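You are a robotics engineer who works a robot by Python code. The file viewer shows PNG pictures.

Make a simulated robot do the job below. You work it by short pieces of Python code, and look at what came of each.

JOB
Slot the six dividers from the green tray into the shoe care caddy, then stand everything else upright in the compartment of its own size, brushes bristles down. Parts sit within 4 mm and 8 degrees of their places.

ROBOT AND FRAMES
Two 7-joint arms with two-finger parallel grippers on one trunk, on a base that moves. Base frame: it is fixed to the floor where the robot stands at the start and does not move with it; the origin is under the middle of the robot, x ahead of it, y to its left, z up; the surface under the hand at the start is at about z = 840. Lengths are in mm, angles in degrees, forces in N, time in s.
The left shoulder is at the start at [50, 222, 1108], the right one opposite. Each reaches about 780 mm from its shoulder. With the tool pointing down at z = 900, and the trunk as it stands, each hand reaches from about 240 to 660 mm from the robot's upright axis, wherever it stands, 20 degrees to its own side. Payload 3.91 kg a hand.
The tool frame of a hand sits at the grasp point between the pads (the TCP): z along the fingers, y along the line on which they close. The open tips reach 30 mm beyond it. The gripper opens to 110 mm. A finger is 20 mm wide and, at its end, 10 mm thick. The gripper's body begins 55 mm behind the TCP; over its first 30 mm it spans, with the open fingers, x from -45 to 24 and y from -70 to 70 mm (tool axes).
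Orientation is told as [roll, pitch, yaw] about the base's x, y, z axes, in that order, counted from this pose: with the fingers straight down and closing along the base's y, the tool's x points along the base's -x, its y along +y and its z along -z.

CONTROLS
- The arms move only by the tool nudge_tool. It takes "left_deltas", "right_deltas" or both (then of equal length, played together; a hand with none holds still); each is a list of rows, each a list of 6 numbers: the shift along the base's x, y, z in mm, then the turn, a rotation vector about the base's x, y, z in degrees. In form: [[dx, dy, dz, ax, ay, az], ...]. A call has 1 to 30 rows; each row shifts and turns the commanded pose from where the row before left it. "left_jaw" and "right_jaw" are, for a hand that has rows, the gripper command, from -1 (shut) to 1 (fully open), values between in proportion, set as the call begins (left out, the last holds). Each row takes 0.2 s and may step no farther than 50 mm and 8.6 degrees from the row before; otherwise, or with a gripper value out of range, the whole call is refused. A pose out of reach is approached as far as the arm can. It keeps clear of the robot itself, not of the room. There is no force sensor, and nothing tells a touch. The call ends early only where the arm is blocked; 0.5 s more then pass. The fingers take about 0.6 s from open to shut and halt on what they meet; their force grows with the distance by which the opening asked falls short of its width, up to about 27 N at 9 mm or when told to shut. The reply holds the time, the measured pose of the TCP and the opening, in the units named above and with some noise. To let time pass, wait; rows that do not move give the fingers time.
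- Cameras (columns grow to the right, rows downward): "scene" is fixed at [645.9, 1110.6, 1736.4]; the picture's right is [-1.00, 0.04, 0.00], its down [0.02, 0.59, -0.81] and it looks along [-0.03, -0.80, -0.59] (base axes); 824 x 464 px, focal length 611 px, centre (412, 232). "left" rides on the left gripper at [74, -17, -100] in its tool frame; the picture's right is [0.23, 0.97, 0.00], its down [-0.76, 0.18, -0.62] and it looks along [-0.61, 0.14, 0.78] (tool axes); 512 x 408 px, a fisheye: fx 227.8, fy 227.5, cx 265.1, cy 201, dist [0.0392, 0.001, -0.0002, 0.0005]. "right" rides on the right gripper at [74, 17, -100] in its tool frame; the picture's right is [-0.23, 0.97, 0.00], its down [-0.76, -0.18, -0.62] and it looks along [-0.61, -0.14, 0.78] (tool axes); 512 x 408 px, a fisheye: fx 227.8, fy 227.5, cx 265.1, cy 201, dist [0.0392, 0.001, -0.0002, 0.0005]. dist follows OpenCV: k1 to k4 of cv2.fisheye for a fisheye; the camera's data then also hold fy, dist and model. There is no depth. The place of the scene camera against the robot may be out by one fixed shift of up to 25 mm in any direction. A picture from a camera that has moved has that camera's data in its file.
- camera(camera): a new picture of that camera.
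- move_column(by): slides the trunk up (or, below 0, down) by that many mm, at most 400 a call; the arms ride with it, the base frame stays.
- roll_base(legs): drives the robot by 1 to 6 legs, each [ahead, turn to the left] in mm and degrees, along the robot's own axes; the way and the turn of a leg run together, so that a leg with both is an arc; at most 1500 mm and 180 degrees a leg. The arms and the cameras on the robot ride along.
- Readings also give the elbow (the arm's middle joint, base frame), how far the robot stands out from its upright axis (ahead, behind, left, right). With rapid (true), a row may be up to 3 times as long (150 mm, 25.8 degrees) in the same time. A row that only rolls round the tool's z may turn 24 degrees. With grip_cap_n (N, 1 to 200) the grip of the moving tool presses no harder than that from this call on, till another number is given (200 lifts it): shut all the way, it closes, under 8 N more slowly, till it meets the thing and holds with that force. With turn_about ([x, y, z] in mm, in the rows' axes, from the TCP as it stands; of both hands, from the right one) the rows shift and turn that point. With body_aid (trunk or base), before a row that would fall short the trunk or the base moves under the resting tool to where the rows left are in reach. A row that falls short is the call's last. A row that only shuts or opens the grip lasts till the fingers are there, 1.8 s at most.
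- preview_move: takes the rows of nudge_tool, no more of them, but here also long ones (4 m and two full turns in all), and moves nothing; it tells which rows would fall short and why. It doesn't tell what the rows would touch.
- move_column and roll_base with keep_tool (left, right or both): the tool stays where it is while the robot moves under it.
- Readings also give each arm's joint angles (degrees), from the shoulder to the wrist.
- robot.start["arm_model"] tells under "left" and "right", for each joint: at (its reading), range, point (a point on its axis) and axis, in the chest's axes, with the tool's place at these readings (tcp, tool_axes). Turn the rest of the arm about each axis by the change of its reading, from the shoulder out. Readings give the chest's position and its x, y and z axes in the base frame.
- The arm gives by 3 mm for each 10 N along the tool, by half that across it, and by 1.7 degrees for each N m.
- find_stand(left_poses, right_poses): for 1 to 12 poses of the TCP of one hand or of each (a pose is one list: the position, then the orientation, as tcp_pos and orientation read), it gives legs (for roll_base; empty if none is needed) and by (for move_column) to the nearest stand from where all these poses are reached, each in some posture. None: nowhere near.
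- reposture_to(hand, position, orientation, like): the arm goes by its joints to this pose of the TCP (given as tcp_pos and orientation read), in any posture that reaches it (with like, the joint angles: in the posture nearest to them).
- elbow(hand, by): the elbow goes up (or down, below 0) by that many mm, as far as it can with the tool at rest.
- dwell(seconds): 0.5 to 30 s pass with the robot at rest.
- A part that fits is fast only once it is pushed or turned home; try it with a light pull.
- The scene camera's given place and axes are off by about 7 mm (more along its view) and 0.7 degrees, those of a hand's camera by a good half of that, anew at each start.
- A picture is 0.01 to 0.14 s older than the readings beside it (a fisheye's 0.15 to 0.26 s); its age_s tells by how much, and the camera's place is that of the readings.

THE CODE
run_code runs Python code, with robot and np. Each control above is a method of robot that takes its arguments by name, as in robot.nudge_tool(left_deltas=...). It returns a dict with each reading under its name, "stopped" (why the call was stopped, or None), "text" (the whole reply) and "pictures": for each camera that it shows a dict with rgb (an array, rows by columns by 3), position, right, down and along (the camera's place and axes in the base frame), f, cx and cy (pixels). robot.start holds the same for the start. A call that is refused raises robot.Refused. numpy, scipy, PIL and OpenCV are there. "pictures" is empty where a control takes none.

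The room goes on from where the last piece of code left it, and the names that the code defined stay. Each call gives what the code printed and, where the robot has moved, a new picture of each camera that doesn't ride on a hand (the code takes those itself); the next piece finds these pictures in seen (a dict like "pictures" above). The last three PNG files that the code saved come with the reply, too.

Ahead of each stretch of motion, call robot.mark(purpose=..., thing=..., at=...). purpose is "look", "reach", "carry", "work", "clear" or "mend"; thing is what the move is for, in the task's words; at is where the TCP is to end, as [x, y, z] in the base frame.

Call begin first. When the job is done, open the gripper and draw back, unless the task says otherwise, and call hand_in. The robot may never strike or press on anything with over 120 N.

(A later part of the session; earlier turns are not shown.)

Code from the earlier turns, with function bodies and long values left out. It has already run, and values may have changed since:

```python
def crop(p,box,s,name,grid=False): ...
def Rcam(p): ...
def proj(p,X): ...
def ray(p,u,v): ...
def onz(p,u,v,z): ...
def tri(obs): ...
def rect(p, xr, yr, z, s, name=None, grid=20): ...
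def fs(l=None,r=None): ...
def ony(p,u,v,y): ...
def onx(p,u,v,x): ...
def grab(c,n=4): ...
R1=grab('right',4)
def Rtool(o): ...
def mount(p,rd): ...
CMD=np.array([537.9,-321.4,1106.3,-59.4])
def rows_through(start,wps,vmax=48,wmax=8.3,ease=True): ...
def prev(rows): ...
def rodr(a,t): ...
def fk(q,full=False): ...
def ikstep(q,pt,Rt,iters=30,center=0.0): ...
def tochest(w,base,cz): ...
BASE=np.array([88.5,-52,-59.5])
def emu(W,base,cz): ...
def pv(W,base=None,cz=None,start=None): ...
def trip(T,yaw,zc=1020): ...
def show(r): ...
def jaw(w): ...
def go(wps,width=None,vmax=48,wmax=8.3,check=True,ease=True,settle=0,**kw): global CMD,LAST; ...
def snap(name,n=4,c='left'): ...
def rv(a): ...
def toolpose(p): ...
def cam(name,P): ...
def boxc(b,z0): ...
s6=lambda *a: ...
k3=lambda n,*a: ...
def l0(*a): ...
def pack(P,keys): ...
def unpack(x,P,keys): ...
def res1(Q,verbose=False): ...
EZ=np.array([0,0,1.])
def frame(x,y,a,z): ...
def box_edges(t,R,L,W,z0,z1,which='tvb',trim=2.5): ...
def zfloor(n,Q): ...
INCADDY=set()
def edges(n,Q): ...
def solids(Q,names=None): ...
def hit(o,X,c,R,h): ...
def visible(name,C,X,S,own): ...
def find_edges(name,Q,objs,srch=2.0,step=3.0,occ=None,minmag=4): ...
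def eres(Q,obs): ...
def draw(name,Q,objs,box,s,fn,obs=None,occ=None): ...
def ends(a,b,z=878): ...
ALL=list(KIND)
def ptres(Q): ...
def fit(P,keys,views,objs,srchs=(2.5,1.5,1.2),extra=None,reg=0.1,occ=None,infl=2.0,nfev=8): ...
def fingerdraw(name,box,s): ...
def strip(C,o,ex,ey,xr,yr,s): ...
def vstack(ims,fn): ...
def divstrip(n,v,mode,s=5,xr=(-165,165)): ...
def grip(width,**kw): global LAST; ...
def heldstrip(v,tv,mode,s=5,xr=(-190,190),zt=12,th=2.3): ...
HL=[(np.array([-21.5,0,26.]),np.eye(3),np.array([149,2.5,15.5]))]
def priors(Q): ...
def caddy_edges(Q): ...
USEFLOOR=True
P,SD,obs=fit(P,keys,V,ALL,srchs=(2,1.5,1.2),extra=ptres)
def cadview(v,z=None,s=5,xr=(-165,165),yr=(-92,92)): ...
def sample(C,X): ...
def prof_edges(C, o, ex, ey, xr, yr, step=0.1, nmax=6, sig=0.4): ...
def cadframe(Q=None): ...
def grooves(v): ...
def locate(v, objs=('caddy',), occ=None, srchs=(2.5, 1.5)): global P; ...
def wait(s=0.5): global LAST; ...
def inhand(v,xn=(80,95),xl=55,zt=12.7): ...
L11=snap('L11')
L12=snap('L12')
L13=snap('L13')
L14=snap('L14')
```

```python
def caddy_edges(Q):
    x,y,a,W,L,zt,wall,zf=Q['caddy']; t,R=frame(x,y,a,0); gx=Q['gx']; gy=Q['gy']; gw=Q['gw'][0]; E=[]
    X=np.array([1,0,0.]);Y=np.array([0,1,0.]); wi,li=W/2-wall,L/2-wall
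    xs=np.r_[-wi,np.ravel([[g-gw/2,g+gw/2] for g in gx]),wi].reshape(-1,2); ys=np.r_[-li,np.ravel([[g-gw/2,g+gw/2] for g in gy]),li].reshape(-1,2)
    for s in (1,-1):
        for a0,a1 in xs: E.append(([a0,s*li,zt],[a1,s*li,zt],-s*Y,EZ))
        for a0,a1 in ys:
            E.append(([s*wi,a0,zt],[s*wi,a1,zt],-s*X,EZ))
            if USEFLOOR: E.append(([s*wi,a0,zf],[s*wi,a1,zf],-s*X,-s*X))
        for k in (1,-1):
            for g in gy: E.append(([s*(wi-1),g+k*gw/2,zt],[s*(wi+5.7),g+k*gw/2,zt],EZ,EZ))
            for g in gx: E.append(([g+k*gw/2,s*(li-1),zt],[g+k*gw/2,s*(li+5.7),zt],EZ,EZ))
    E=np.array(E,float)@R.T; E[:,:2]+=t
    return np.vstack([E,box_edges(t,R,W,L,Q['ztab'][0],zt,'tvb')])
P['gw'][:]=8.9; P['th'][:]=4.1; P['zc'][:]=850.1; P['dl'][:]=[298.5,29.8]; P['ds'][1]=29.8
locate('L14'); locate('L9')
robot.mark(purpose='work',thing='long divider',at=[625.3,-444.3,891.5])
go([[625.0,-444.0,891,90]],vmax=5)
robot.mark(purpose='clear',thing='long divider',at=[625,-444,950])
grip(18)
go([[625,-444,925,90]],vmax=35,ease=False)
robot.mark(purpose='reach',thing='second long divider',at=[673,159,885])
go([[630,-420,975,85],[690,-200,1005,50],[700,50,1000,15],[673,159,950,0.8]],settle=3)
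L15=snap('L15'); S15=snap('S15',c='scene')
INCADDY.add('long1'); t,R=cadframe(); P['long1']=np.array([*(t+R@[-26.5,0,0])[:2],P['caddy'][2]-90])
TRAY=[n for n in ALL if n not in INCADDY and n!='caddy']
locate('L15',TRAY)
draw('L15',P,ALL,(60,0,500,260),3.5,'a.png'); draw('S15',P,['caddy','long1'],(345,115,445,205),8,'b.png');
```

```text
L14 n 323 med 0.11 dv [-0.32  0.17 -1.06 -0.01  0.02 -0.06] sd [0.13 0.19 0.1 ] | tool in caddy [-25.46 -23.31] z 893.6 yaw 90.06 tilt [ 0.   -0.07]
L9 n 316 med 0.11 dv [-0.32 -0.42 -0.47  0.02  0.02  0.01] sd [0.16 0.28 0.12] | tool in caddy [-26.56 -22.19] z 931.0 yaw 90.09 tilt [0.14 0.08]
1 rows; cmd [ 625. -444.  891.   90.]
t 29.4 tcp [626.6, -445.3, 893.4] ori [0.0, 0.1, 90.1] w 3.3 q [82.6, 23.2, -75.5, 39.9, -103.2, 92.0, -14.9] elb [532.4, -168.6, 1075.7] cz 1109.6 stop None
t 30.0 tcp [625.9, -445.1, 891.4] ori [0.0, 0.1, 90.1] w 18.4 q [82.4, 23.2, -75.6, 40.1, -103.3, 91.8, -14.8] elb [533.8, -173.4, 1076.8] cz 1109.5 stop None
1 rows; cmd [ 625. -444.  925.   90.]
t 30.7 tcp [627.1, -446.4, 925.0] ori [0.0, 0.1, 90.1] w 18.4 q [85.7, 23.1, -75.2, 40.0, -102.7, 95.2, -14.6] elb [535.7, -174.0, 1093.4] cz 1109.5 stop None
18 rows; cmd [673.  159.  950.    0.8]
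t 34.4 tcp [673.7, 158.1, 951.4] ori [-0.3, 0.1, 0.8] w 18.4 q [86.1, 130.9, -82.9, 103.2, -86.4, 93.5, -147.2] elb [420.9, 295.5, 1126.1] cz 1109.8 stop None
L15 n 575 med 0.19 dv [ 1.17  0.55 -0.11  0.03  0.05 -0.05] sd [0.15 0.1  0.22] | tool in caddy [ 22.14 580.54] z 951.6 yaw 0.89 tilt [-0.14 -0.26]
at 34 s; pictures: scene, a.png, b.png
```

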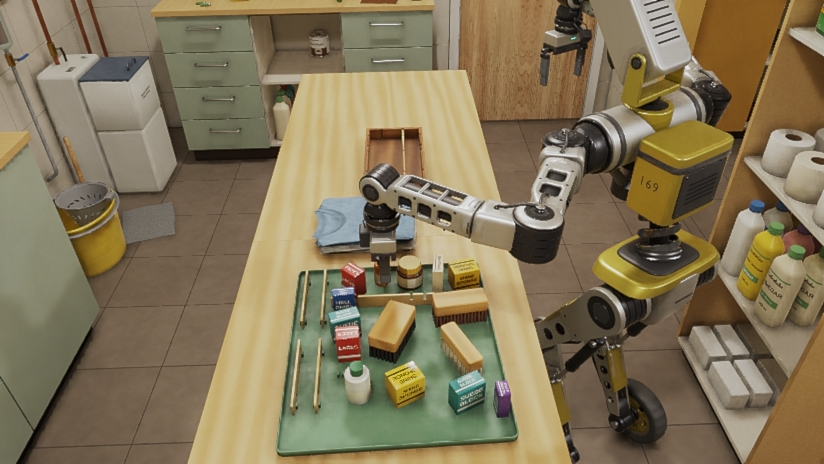

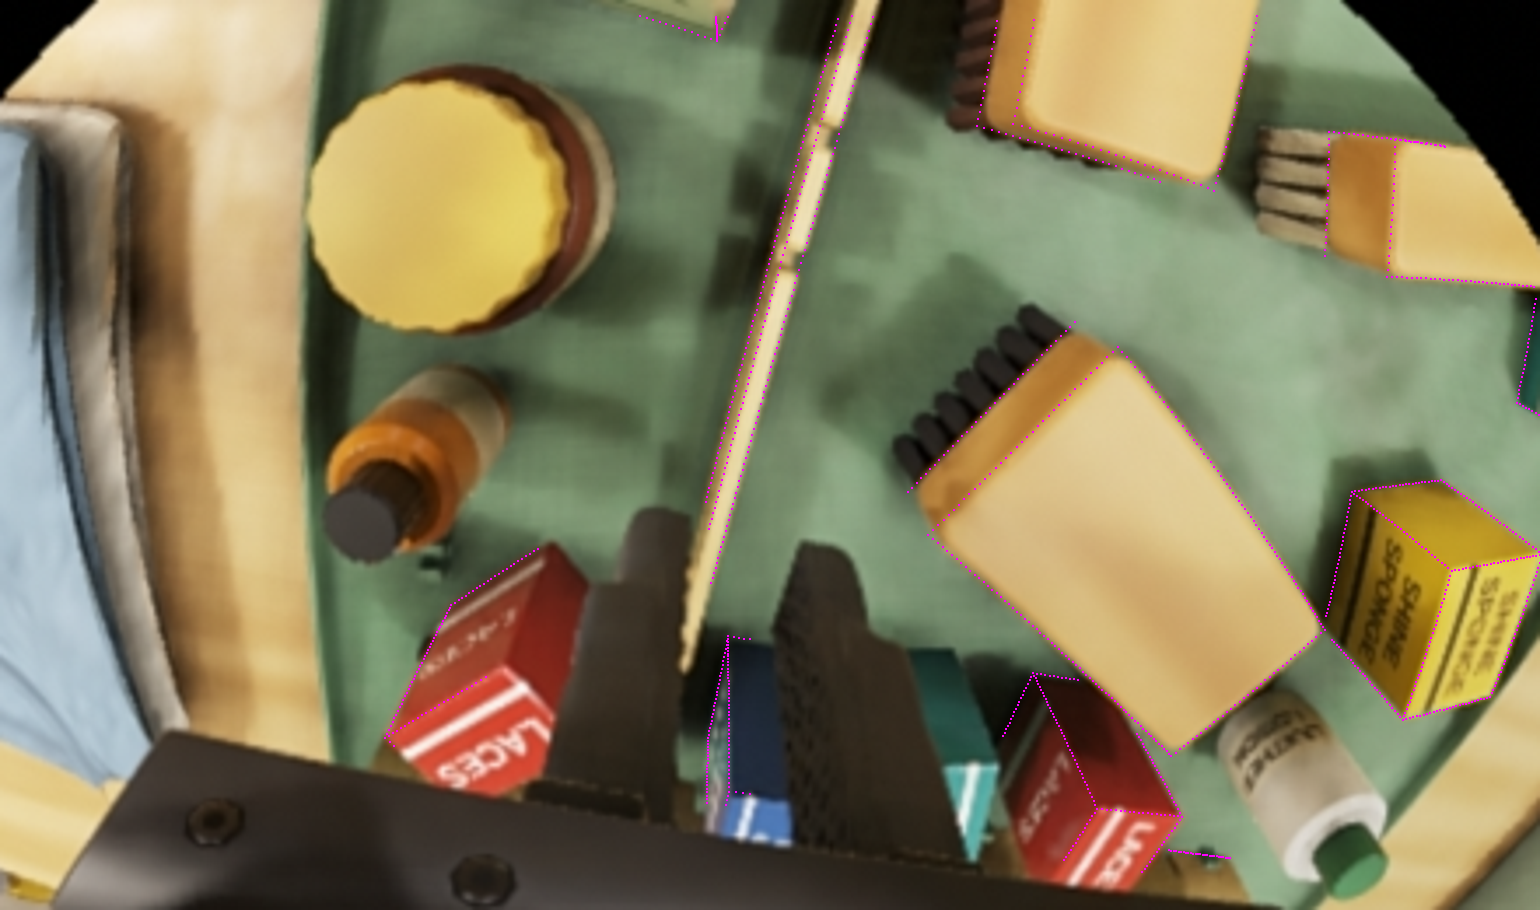

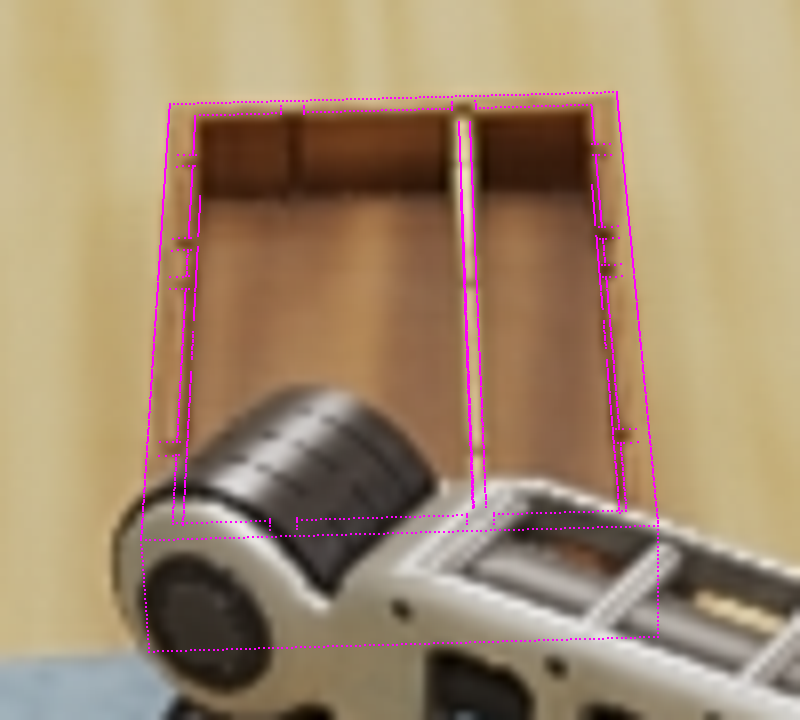

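```python
go([[673,159,885.3,0.7]],width=14,vmax=28,settle=1)
grip(0)
L16=snap('L16'); S16=snap('S16',c='scene'); P['v_L16']=np.zeros(6)
vstack([heldstrip('S16','L16','side',4.2),heldstrip('L16','L16','top',12,(-10,110),zt=12.7)],'a.png')
```

```text
5 rows; cmd [673.  159.  885.3   0.7]
t 35.6 tcp [675.4, 158.6, 887.4] ori [-0.2, 0.1, 0.8] w 14.5 q [87.9, 130.4, -95.5, 103.1, -90.1, 82.8, -147.1] elb [422.8, 294.3, 1113.0] cz 1109.6 stop None
t 36.2 tcp [675.6, 158.8, 887.3] ori [-0.2, 0.1, 0.9] w 3.2 q [87.9, 130.4, -95.5, 103.1, -90.1, 82.8, -147.1] elb [422.8, 294.3, 1113.0] cz 1109.6 stop None
at 36 s; pictures: scene, a.png
```

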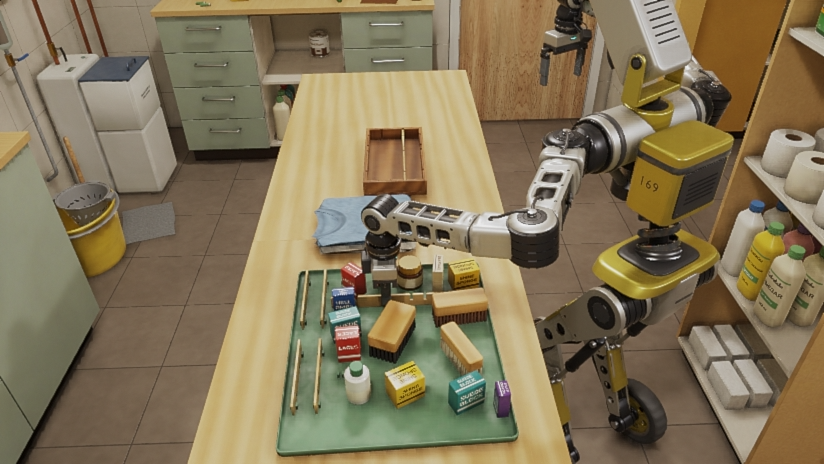

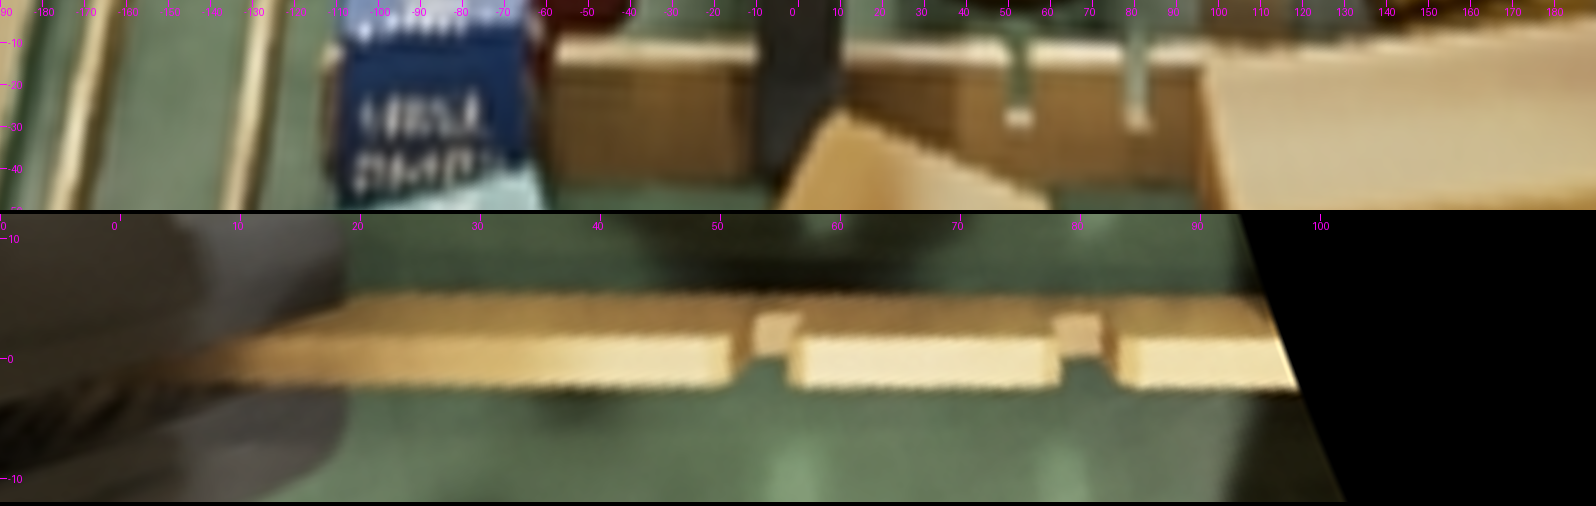

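```python
robot.mark(purpose='carry',thing='second long divider',at=[690,-386,893])
go([[673,159,945,0.7],[678,140,995,4],[715,-60,1000,40],[705,-270,990,78],[690,-386,962,90],[690,-386,935,90]],settle=3)
L17=snap('L17'); L17['held']=[(np.array([35.8,0,29.]),np.eye(3),np.array([149,2.5,15.5]))]
locate('L17',['caddy','long1']); inhand('L17',(74,88),65,14.5); inhand('L17',(46,60),30,14.5); inhand('L16',(74,88),65,14.5)
draw('L17',P,['caddy','long1'],(60,0,500,260),3.5,'a.png');
S17=snap('S17',c='scene'); crop(S17,(345,95,445,205),8,'b.png')
```

```text
19 rows; cmd [ 690. -386.  935.   90.]
t 40.1 tcp [691.2, -385.7, 933.2] ori [-0.1, 0.0, 89.9] w 3.2 q [82.2, 32.9, -64.8, 43.7, -109.9, 99.2, -22.9] elb [560.4, -130.3, 1083.5] cz 1111.4 stop None
L17 n 573 med 0.16 dv [ 0.31 -0.55  0.15 -0.05 -0.11 -0.03] sd [0.11 0.22 0.15] | tool in caddy [39.84 36.65] z 933.4 yaw 89.91 tilt [ 0.21 -0.11]
 inhand [(78.4, -104), (83.5, 67), (85.0, 83)] [(-5.2, 30), (-1.4, 140), (2.8, -101)]
 inhand [(48.4, 13), (50.4, -110), (56.5, 79)] [(-5.1, -18), (-1.4, 117), (2.7, -50)]
 inhand [(78.5, -150), (83.3, 119), (85.1, 38)] [(-5.0, 80), (-1.5, 144), (2.7, -167)]
at 40 s; pictures: scene, a.png, b.png
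```

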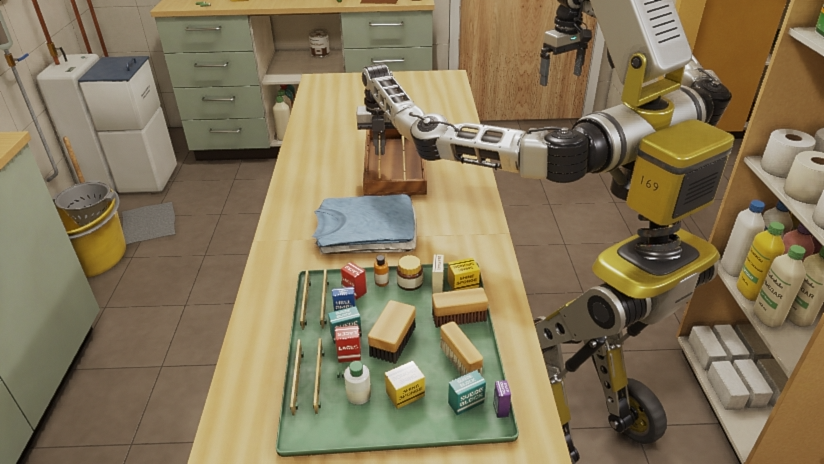

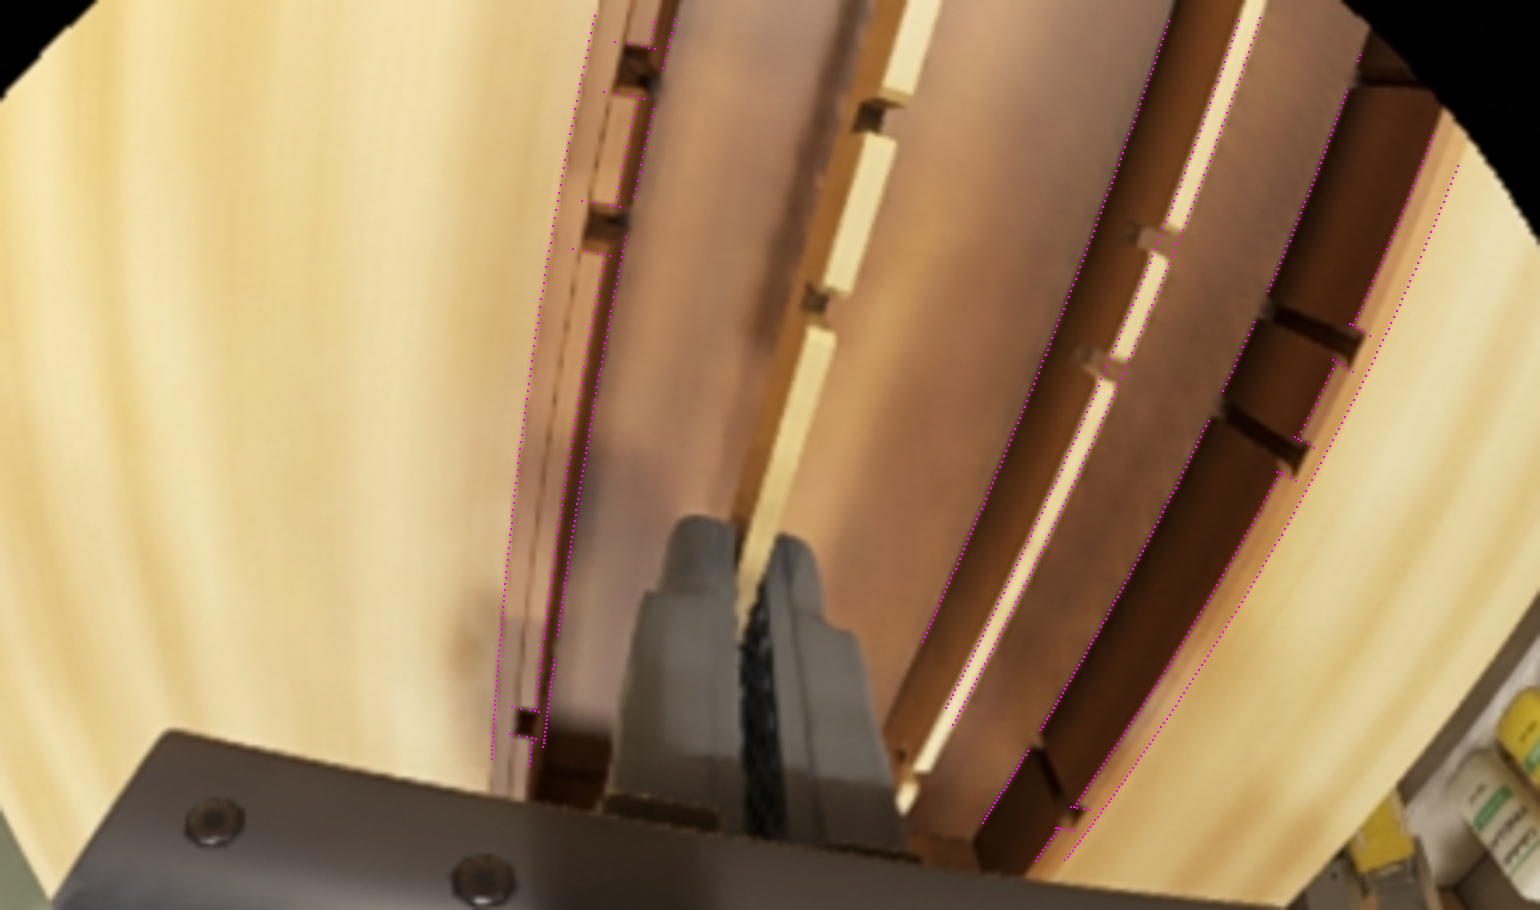

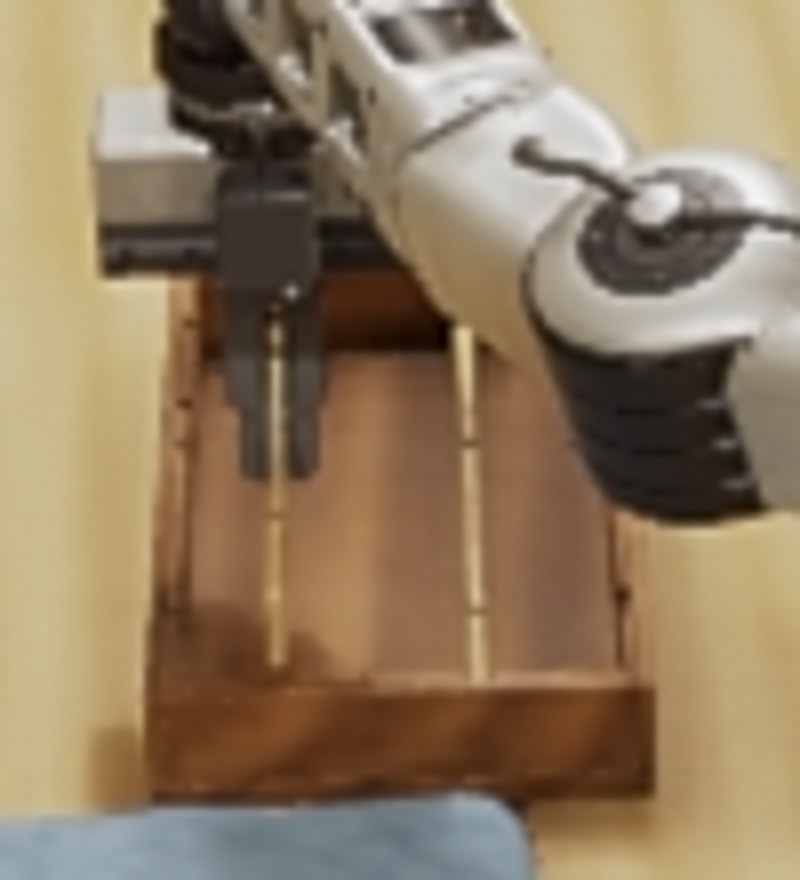

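```python
robot.mark(purpose='work',thing='second long divider',at=[689,-387,894])
go([[688.8,-386.8,932,90.05],[688.8,-386.8,891,90.05]],vmax=7,settle=3)
L18=snap('L18'); L18['held']=L17['held']; locate('L18',['caddy','long1']); inhand('L18',(74,88),65,14.5); inhand('L18',(46,60),30,14.5)
draw('L18',P,['caddy','long1'],(60,0,500,260),3.5,'a.png');
vstack([divstrip('s1','L2','side',8,(-95,95)),divstrip('s2','L2','side',8,(-95,95))],'b.png')
vstack([divstrip('s3','L3','side',8,(-95,95)),divstrip('s4','L6','side',8,(-95,95)),divstrip('s4','L3','side',8,(-95,95))],'c.png')
```

```text
11 rows; cmd [ 688.8  -386.8   891.     90.05]
t 42.7 tcp [688.5, -387.1, 891.2] ori [-0.2, -0.5, 90.1] w 3.3 q [78.3, 32.0, -65.7, 42.6, -110.3, 94.9, -22.9] elb [560.5, -130.6, 1068.3] cz 1111.1 stop None
L18 n 545 med 0.19 dv [ 0.99  0.42 -0.92 -0.02 -0.04 -0.06] sd [0.06 0.23 0.11] | tool in caddy [37.99 35.91] z 890.4 yaw 90.04 tilt [0.22 0.43]
 inhand [(77.7, -122), (83.0, 99), (84.6, 80)] [(-4.6, -51), (-0.7, 197), (3.7, -127)]
 inhand [(48.5, -108), (54.9, 98), (57.8, 2)] [(-4.7, -32), (-0.8, 181), (3.6, -125)]
at 43 s; pictures: scene, a.png, b.png, c.png
```

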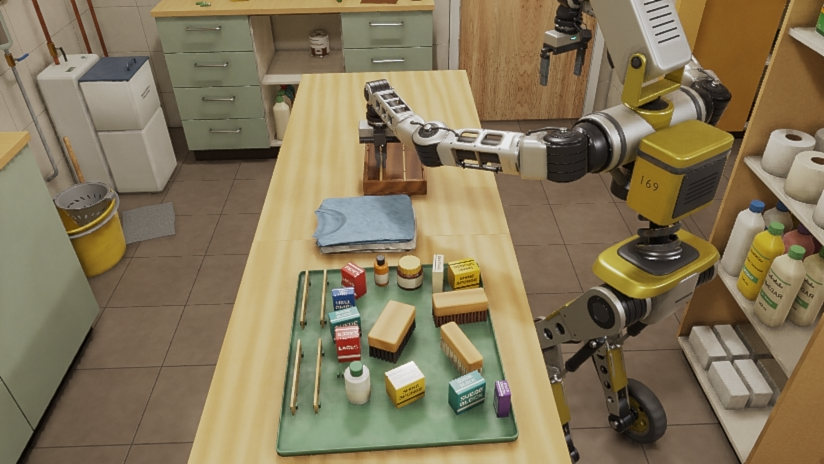

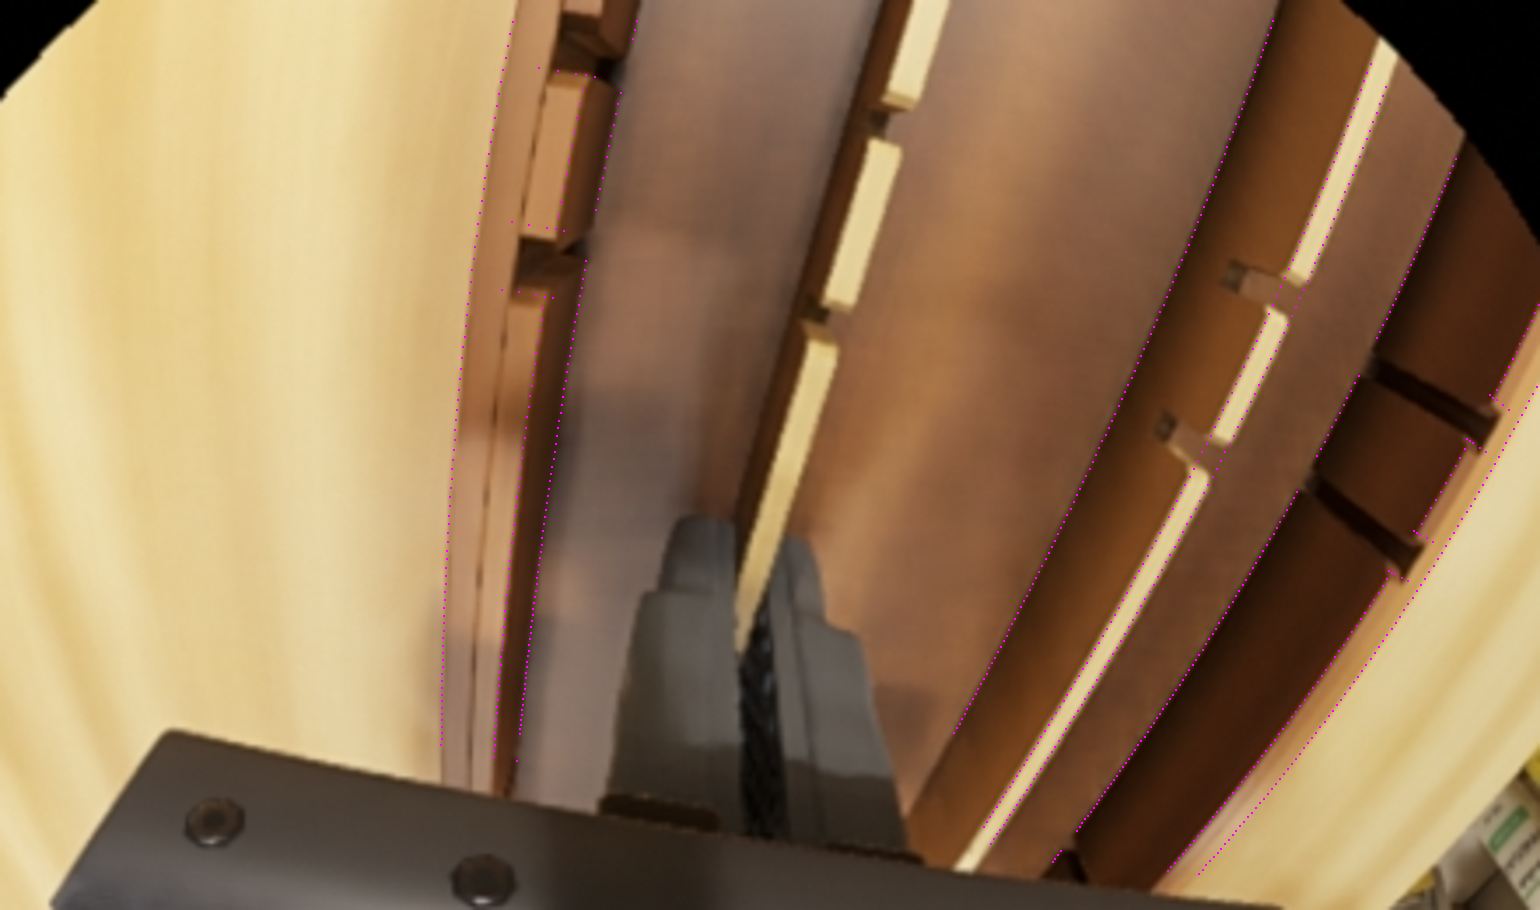

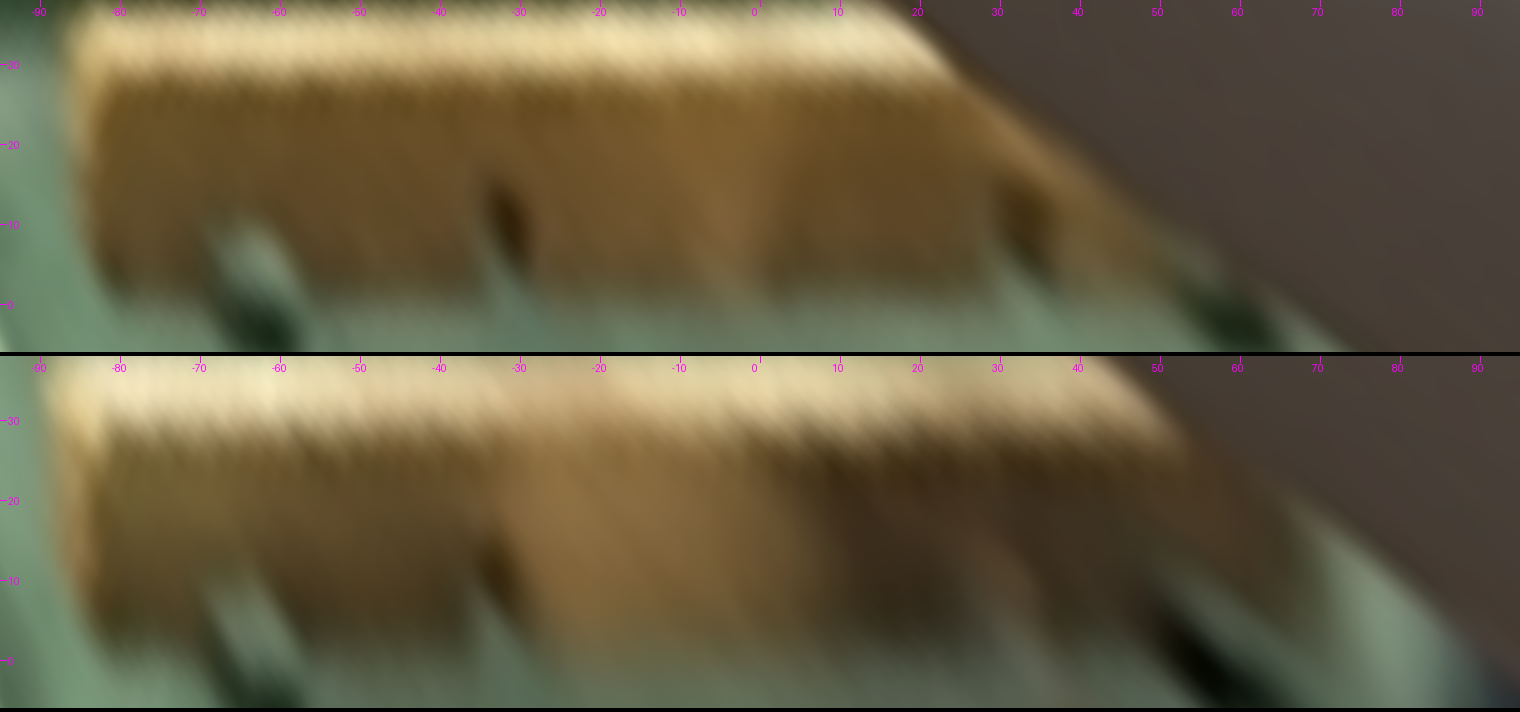

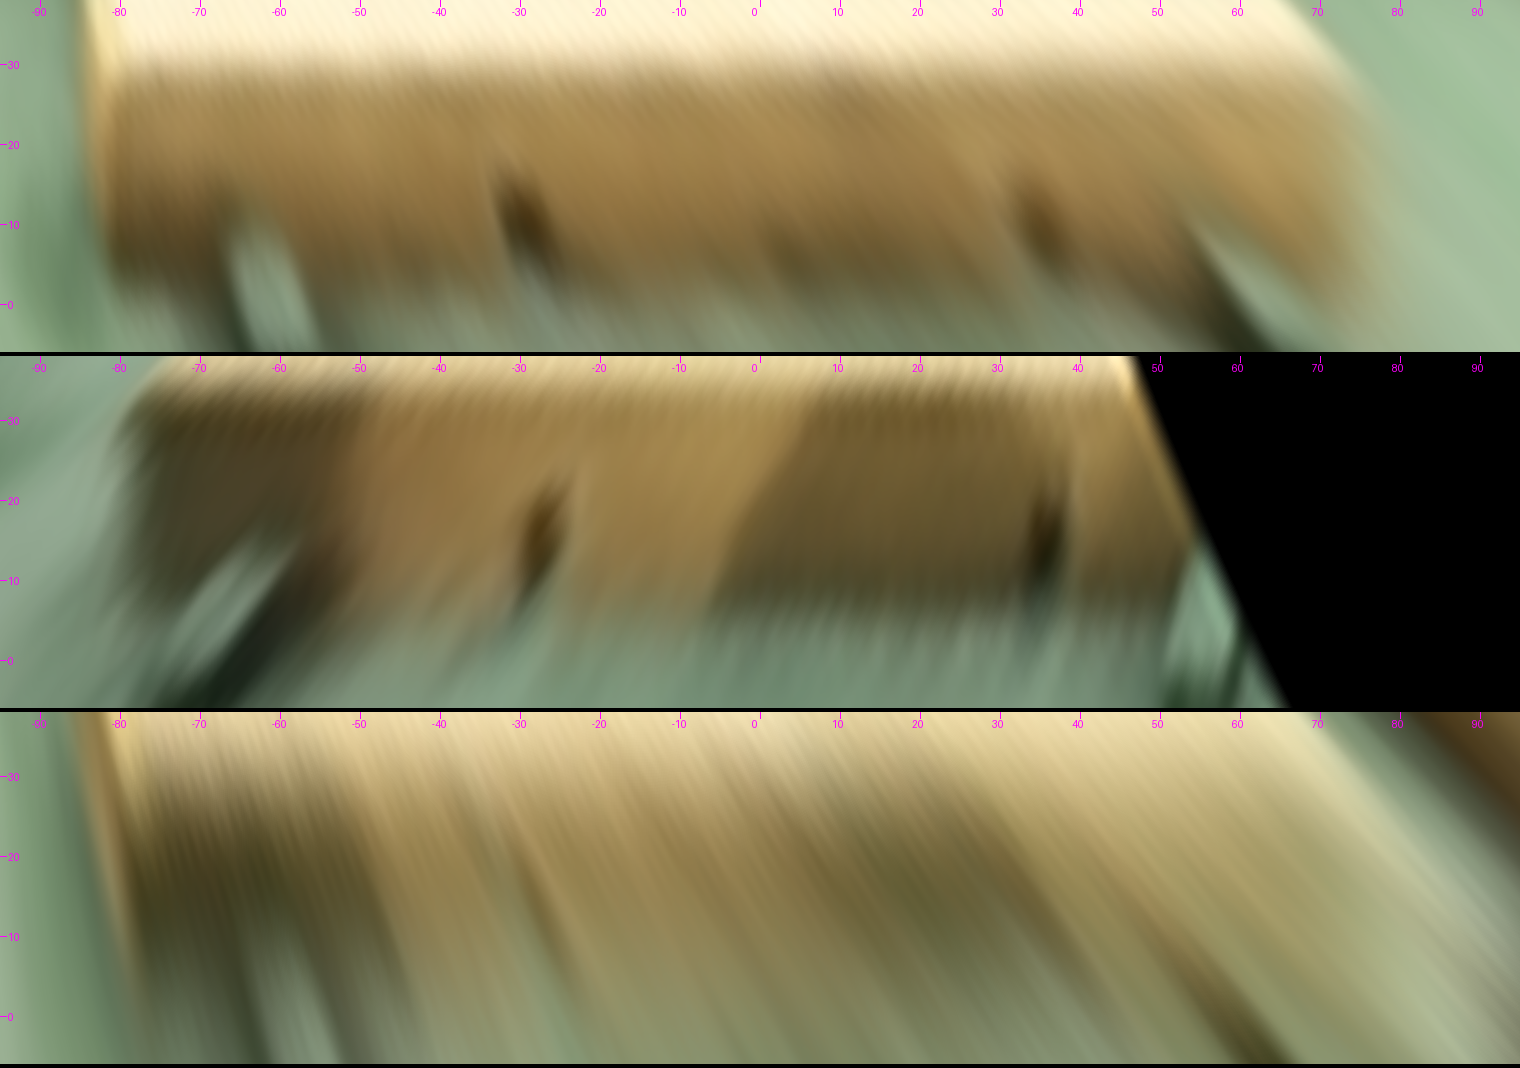

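```python
grooves('L18')
t,R=cadframe(); C=cam('L18',P)
for nm,x in (('long1',-26.5),('long2',37.3)):
    for g in (-45.2,-16.8): print(nm,g,prof_edges(C,t+R[:,0]*x+[0,0,879.9-t[2]],R[:,1],R[:,0],(g-7,g+7),(-1,1),nmax=4))
Sx=snap('S18',c='scene'); crop(Sx,(520,300,720,464),6,'a.png',20)
Cs=cam('S18',P); Rb=rv([0,0,BASE[2]])
for z in (90,105,120): print(z,[ (Rb.T@(onz(Cs,u,v,z)-[BASE[0],BASE[1],0])).round() for u,v in ((641,421),)])
def fs2(l):
    o=robot.find_stand(left_poses=l); legs=o.get('legs'); x,y,h=BASE
    if legs is None: print(l,None); return
    for a,tn in legs:
        x+=a*np.cos(np.radians(h)); y+=a*np.sin(np.radians(h)); h+=tn
    print(l,'->',np.round([x,y,h]),o.get('by'))
for X in (850,870,890,910):
    fs2([[X,-300,890,0,0,90]]); fs2([[X,100,890,0,0,90]])
```

```text
L18 side 1 -45.2 [(-49.6, 228), (-48.2, -138), (-40.7, 88)]
L18 side 1 -16.8 [(-19.8, -154), (-13.2, 48), (-10.7, 56)]
L18 side -1 -45.2 [(-48.3, -91), (-40.6, 54), (-39.4, 53)]
L18 side -1 -16.8 [(-20.0, -73), (-16.7, 7), (-12.8, 58)]
long1 -45.2 [(-48.2, -71), (-46.8, -74), (-41.7, 154), (-40.0, -9)]
long1 -16.8 [(-21.4, 2), (-19.8, -96), (-17.3, 4), (-13.9, 123)]
long2 -45.2 [(-48.1, -81), (-46.5, -96), (-45.4, 31), (-41.4, 131)]
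long2 -16.8 [(-22.4, -3), (-19.4, -99), (-15.5, 13), (-13.3, 108)]
90 [array([ -75., -173.,   90.])]
105 [array([ -81., -162.,  105.])]
120 [array([ -87., -151.,  120.])]
[[850, -300, 890, 0, 0, 90]] -> [  73. -322.  -74.] 0.0
[[850, 100, 890, 0, 0, 90]] -> [142. 153. -74.] 0.0
[[870, -300, 890, 0, 0, 90]] -> [1184.  157. -150.] -100.0
[[870, 100, 890, 0, 0, 90]] -> [206. 191. -90.] -200.0
[[890, -300, 890, 0, 0, 90]] -> [1184.  157. -150.] -100.0
[[890, 100, 890, 0, 0, 90]] -> [206. 191. -90.] -200.0
[[910, -300, 890, 0, 0, 90]] -> [1306. -640.    1.] 0.0
[[910, 100, 890, 0, 0, 90]] -> [206. 191. -90.] -200.0
at 43 s; pictures: scene, a.png
```

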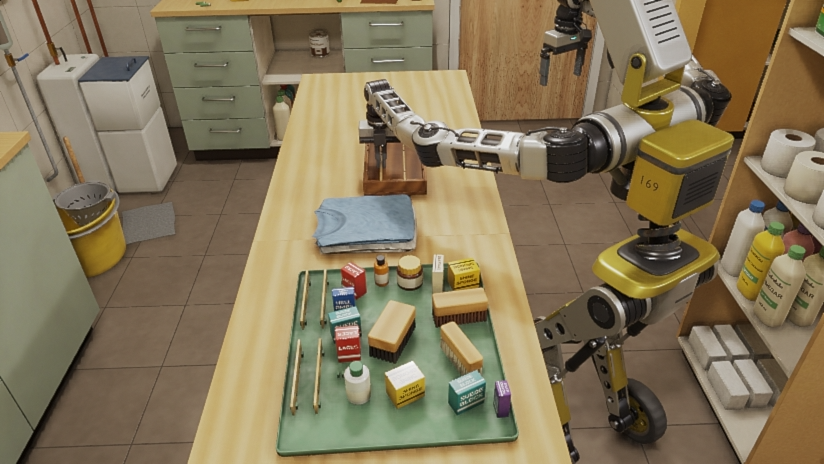

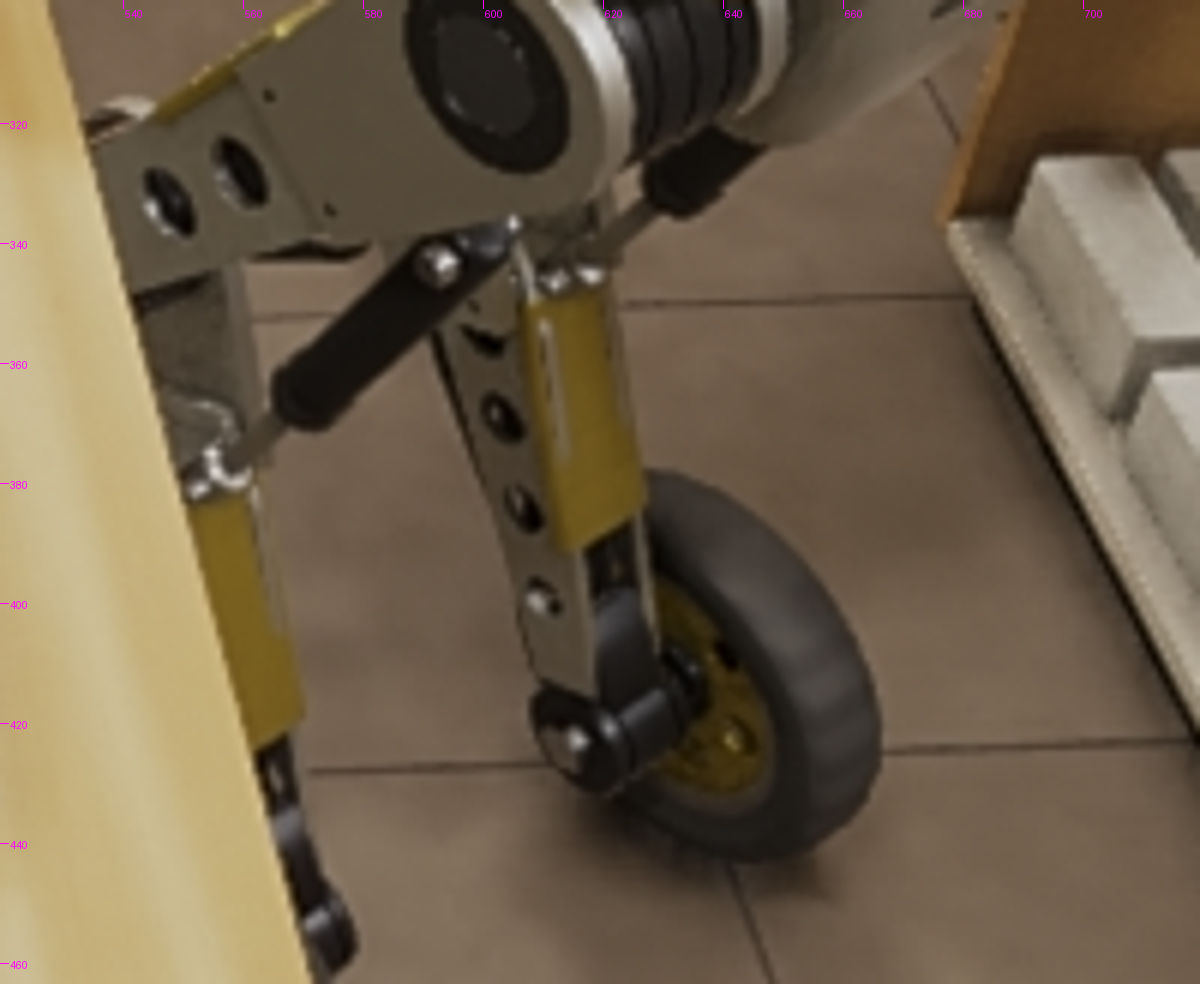

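```python
print('plinth',onz(Cs,681,350,0),onz(Cs,719,421,0))
print('corner tri',tri([(Cs,677,337),(R1,156,37)]))
print('side panel edge', [ony(Cs,u,v,y) for y in (-400,-450,-500) for u,v in ((677,337),(790,0))])
CZ=1111.
B3=(88.5,208,-90)
pv([[500,-350,990,60],[760,-50,1000,75],[837.6,352,990,92],[837.6,352,886,92],[837.6,352,990,92],[790,0,1000,40],[651.6,-264,990,0],[651.6,-264,893,0]],base=B3)
pv([[500,-350,990,60],[760,-50,1000,75],[798,350,990,92],[798,350,886,92],[798,350,990,92],[790,0,1000,40],[651.6,-324,990,0],[651.6,-324,893,0]],base=(88.5,148,-90))
crop(R1,(0,0,256,204),5,'a.png',20)
```

```text
plinth [-392.33 -443.56    0.  ] [-396.77 -128.42    0.  ]
corner tri (array([-346.2 , -434.49,   78.49]), [array([-2.3,  0.4]), array([-1.5, -0.4])])
side panel edge [array([-331.74, -400.  ,  117.41]), array([-322.67, -400.  , 1283.21]), array([-364.11, -450.  ,   63.78]), array([-354.73, -450.  , 1268.48]), array([-396.47, -500.  ,   10.15]), array([-386.79, -500.  , 1253.74])]
   every row is in reach
   every row is in reach
at 43 s; pictures: scene, a.png
```

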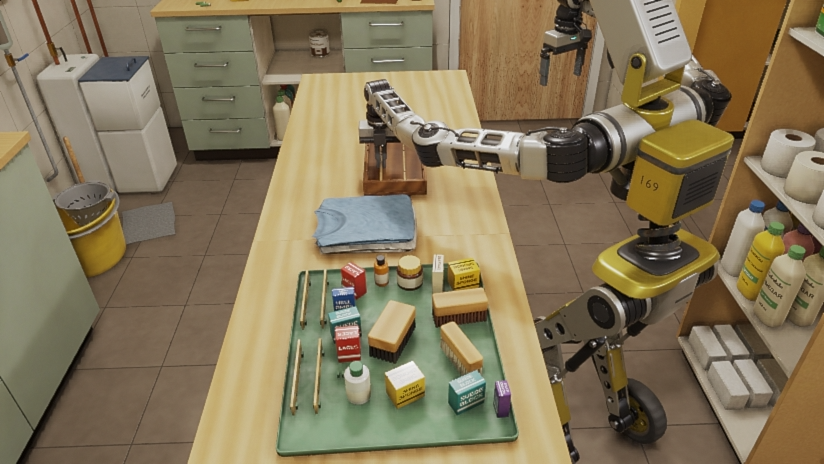

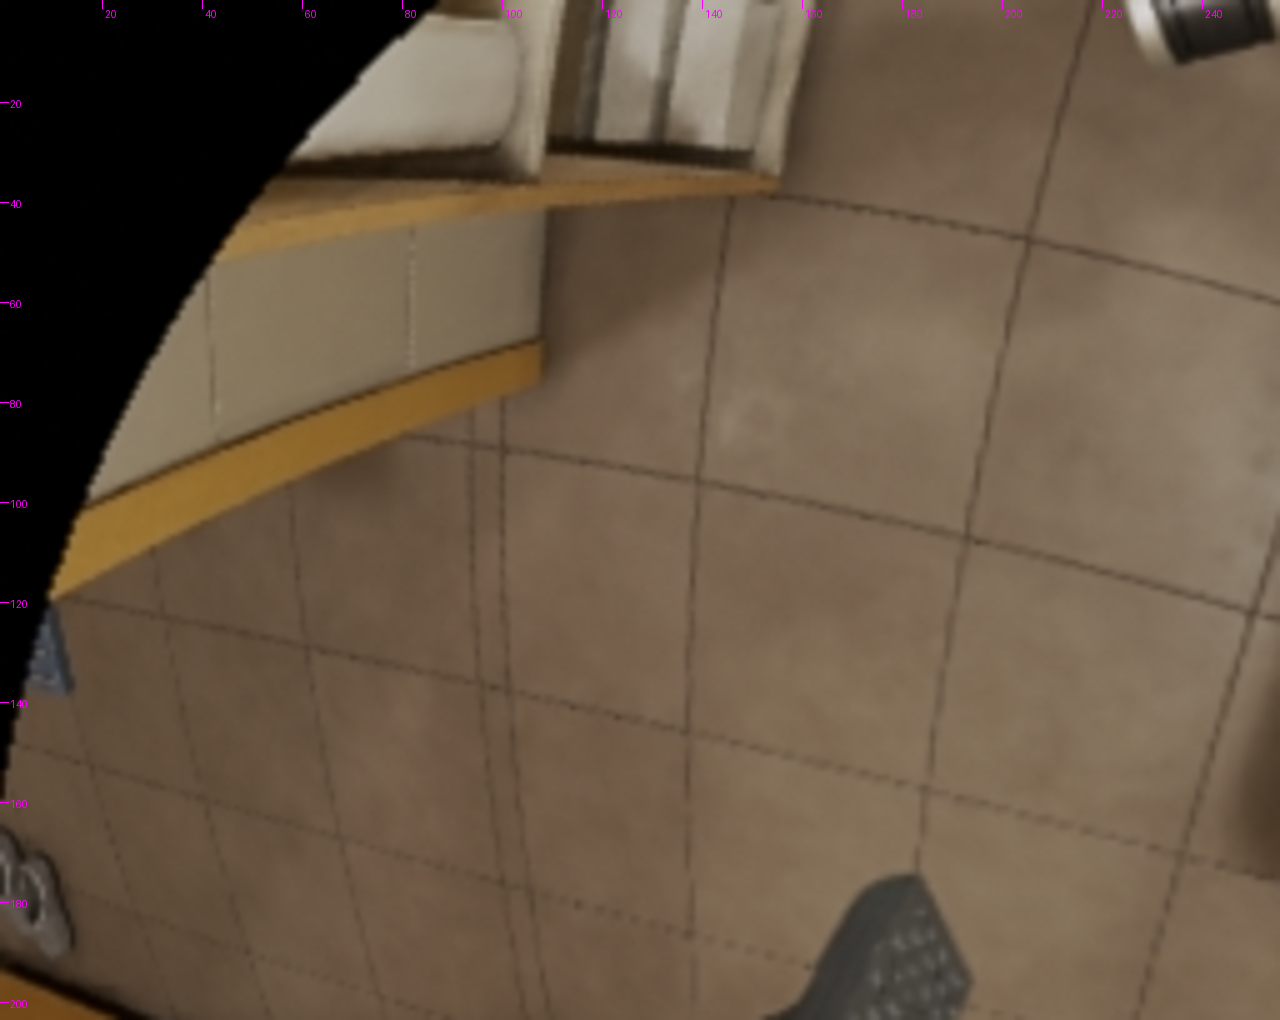

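```python
robot.mark(purpose='clear',thing='second long divider',at=[705,-330,1005])
rows=rows_through(CMD,[[688.8,-386.8,935,90],[705,-330,1005,90]],vmax=13)
n=len(rows); w=np.ones(n); w[0]=w[-1]=.5; w/=w.sum()
dR=rv([0,0,BASE[2]])@np.array([-91,-153,-431.])
rr=[[*(dR*k).tolist(),0,0,0] for k in w]
print(n,np.linalg.norm(dR*w.max()),robot.preview_move(left_deltas=rows,right_deltas=rr)['text'])
```

```text
12 42.392401471010565 every row is in reach
at 43 s; pictures: scene
```

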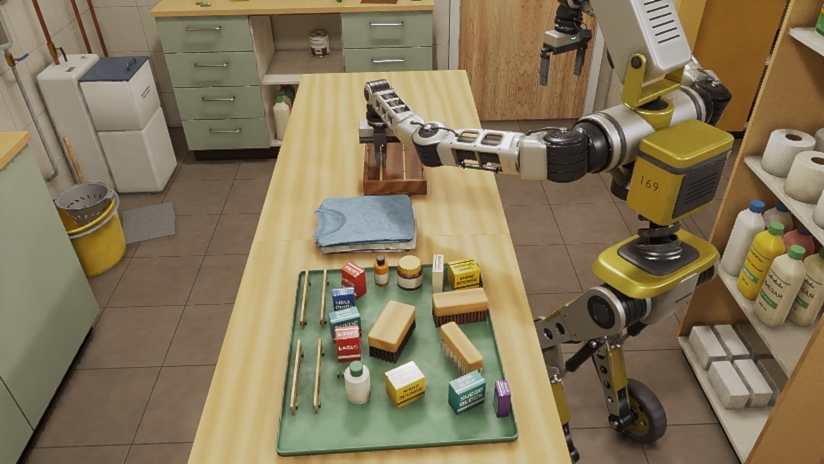

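```python
grip(16)
LAST=robot.nudge_tool(left_deltas=rows+[[0]*6]*2,right_deltas=rr+[[0]*6]*2); CMD=np.array([705,-330,1005,90.]); print(LAST['text'])
INCADDY.add('long2'); t,R=cadframe(); P['long2']=np.array([*(t+R@[38,0,0])[:2],P['caddy'][2]+90])
L19=snap('L19'); S19=snap('S19',c='scene'); locate('L19',['caddy','long1','long2'])
draw('L19',P,['caddy','long1','long2'],(60,0,500,260),3.5,'a.png');
```

```text
t 43.6 tcp [688.4, -386.8, 891.3] ori [0.0, 0.1, 90.1] w 16.1 q [78.0, 32.5, -65.4, 43.4, -110.1, 94.6, -22.7] elb [561.1, -128.1, 1064.3] cz 1111.4 stop None
time: 46.5
left_tcp_pos: [704.4, -330.3, 1005.5]
left_orientation: [0.0, 0.2, 90.1]
left_gripper_width: 16.1
left_joint angles: [87.4, 43.1, -63.0, 55.6, -106.5, 109.2, -21.4]
left_elbow: [588.4, -80.4, 1105.7]
right_tcp_pos: [25.6, -437.3, 678.5]
right_orientation: [-0.1, 0.0, -59.5]
right_gripper_width: 109.9
right_joint angles: [60.1, 60.2, -106.4, 115.3, -125.5, 60.6, -113.0]
right_elbow: [-219.7, -455.0, 1017.8]
left joints allow a turn about the tool's z of: [150.0, -190.0]
right joints allow a turn about the tool's z of: [300.0, -70.0]
trunk travel left (down, up): [-350.0, 132.0]
robot x, y, heading: [88.7, -52.4, -59.5]
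stands out: [650.0, 293.0, 481.0, 538.0]
chest position: [88.6, -50.7, 1106.3]
chest axes: [[0.5077, -0.8615, 0.0], [0.8615, 0.5077, 0.0], [0.0, 0.0, 1.0]]
L19 n 596 med 0.17 dv [ 0.57 -0.45 -0.03 -0.04 -0.03 -0.07] sd [0.2  0.38 0.28] | tool in caddy [53.47 92.2 ] z 1006.2 yaw 90.00 tilt [ 0.11 -0.18]
at 47 s; pictures: scene, a.png
```

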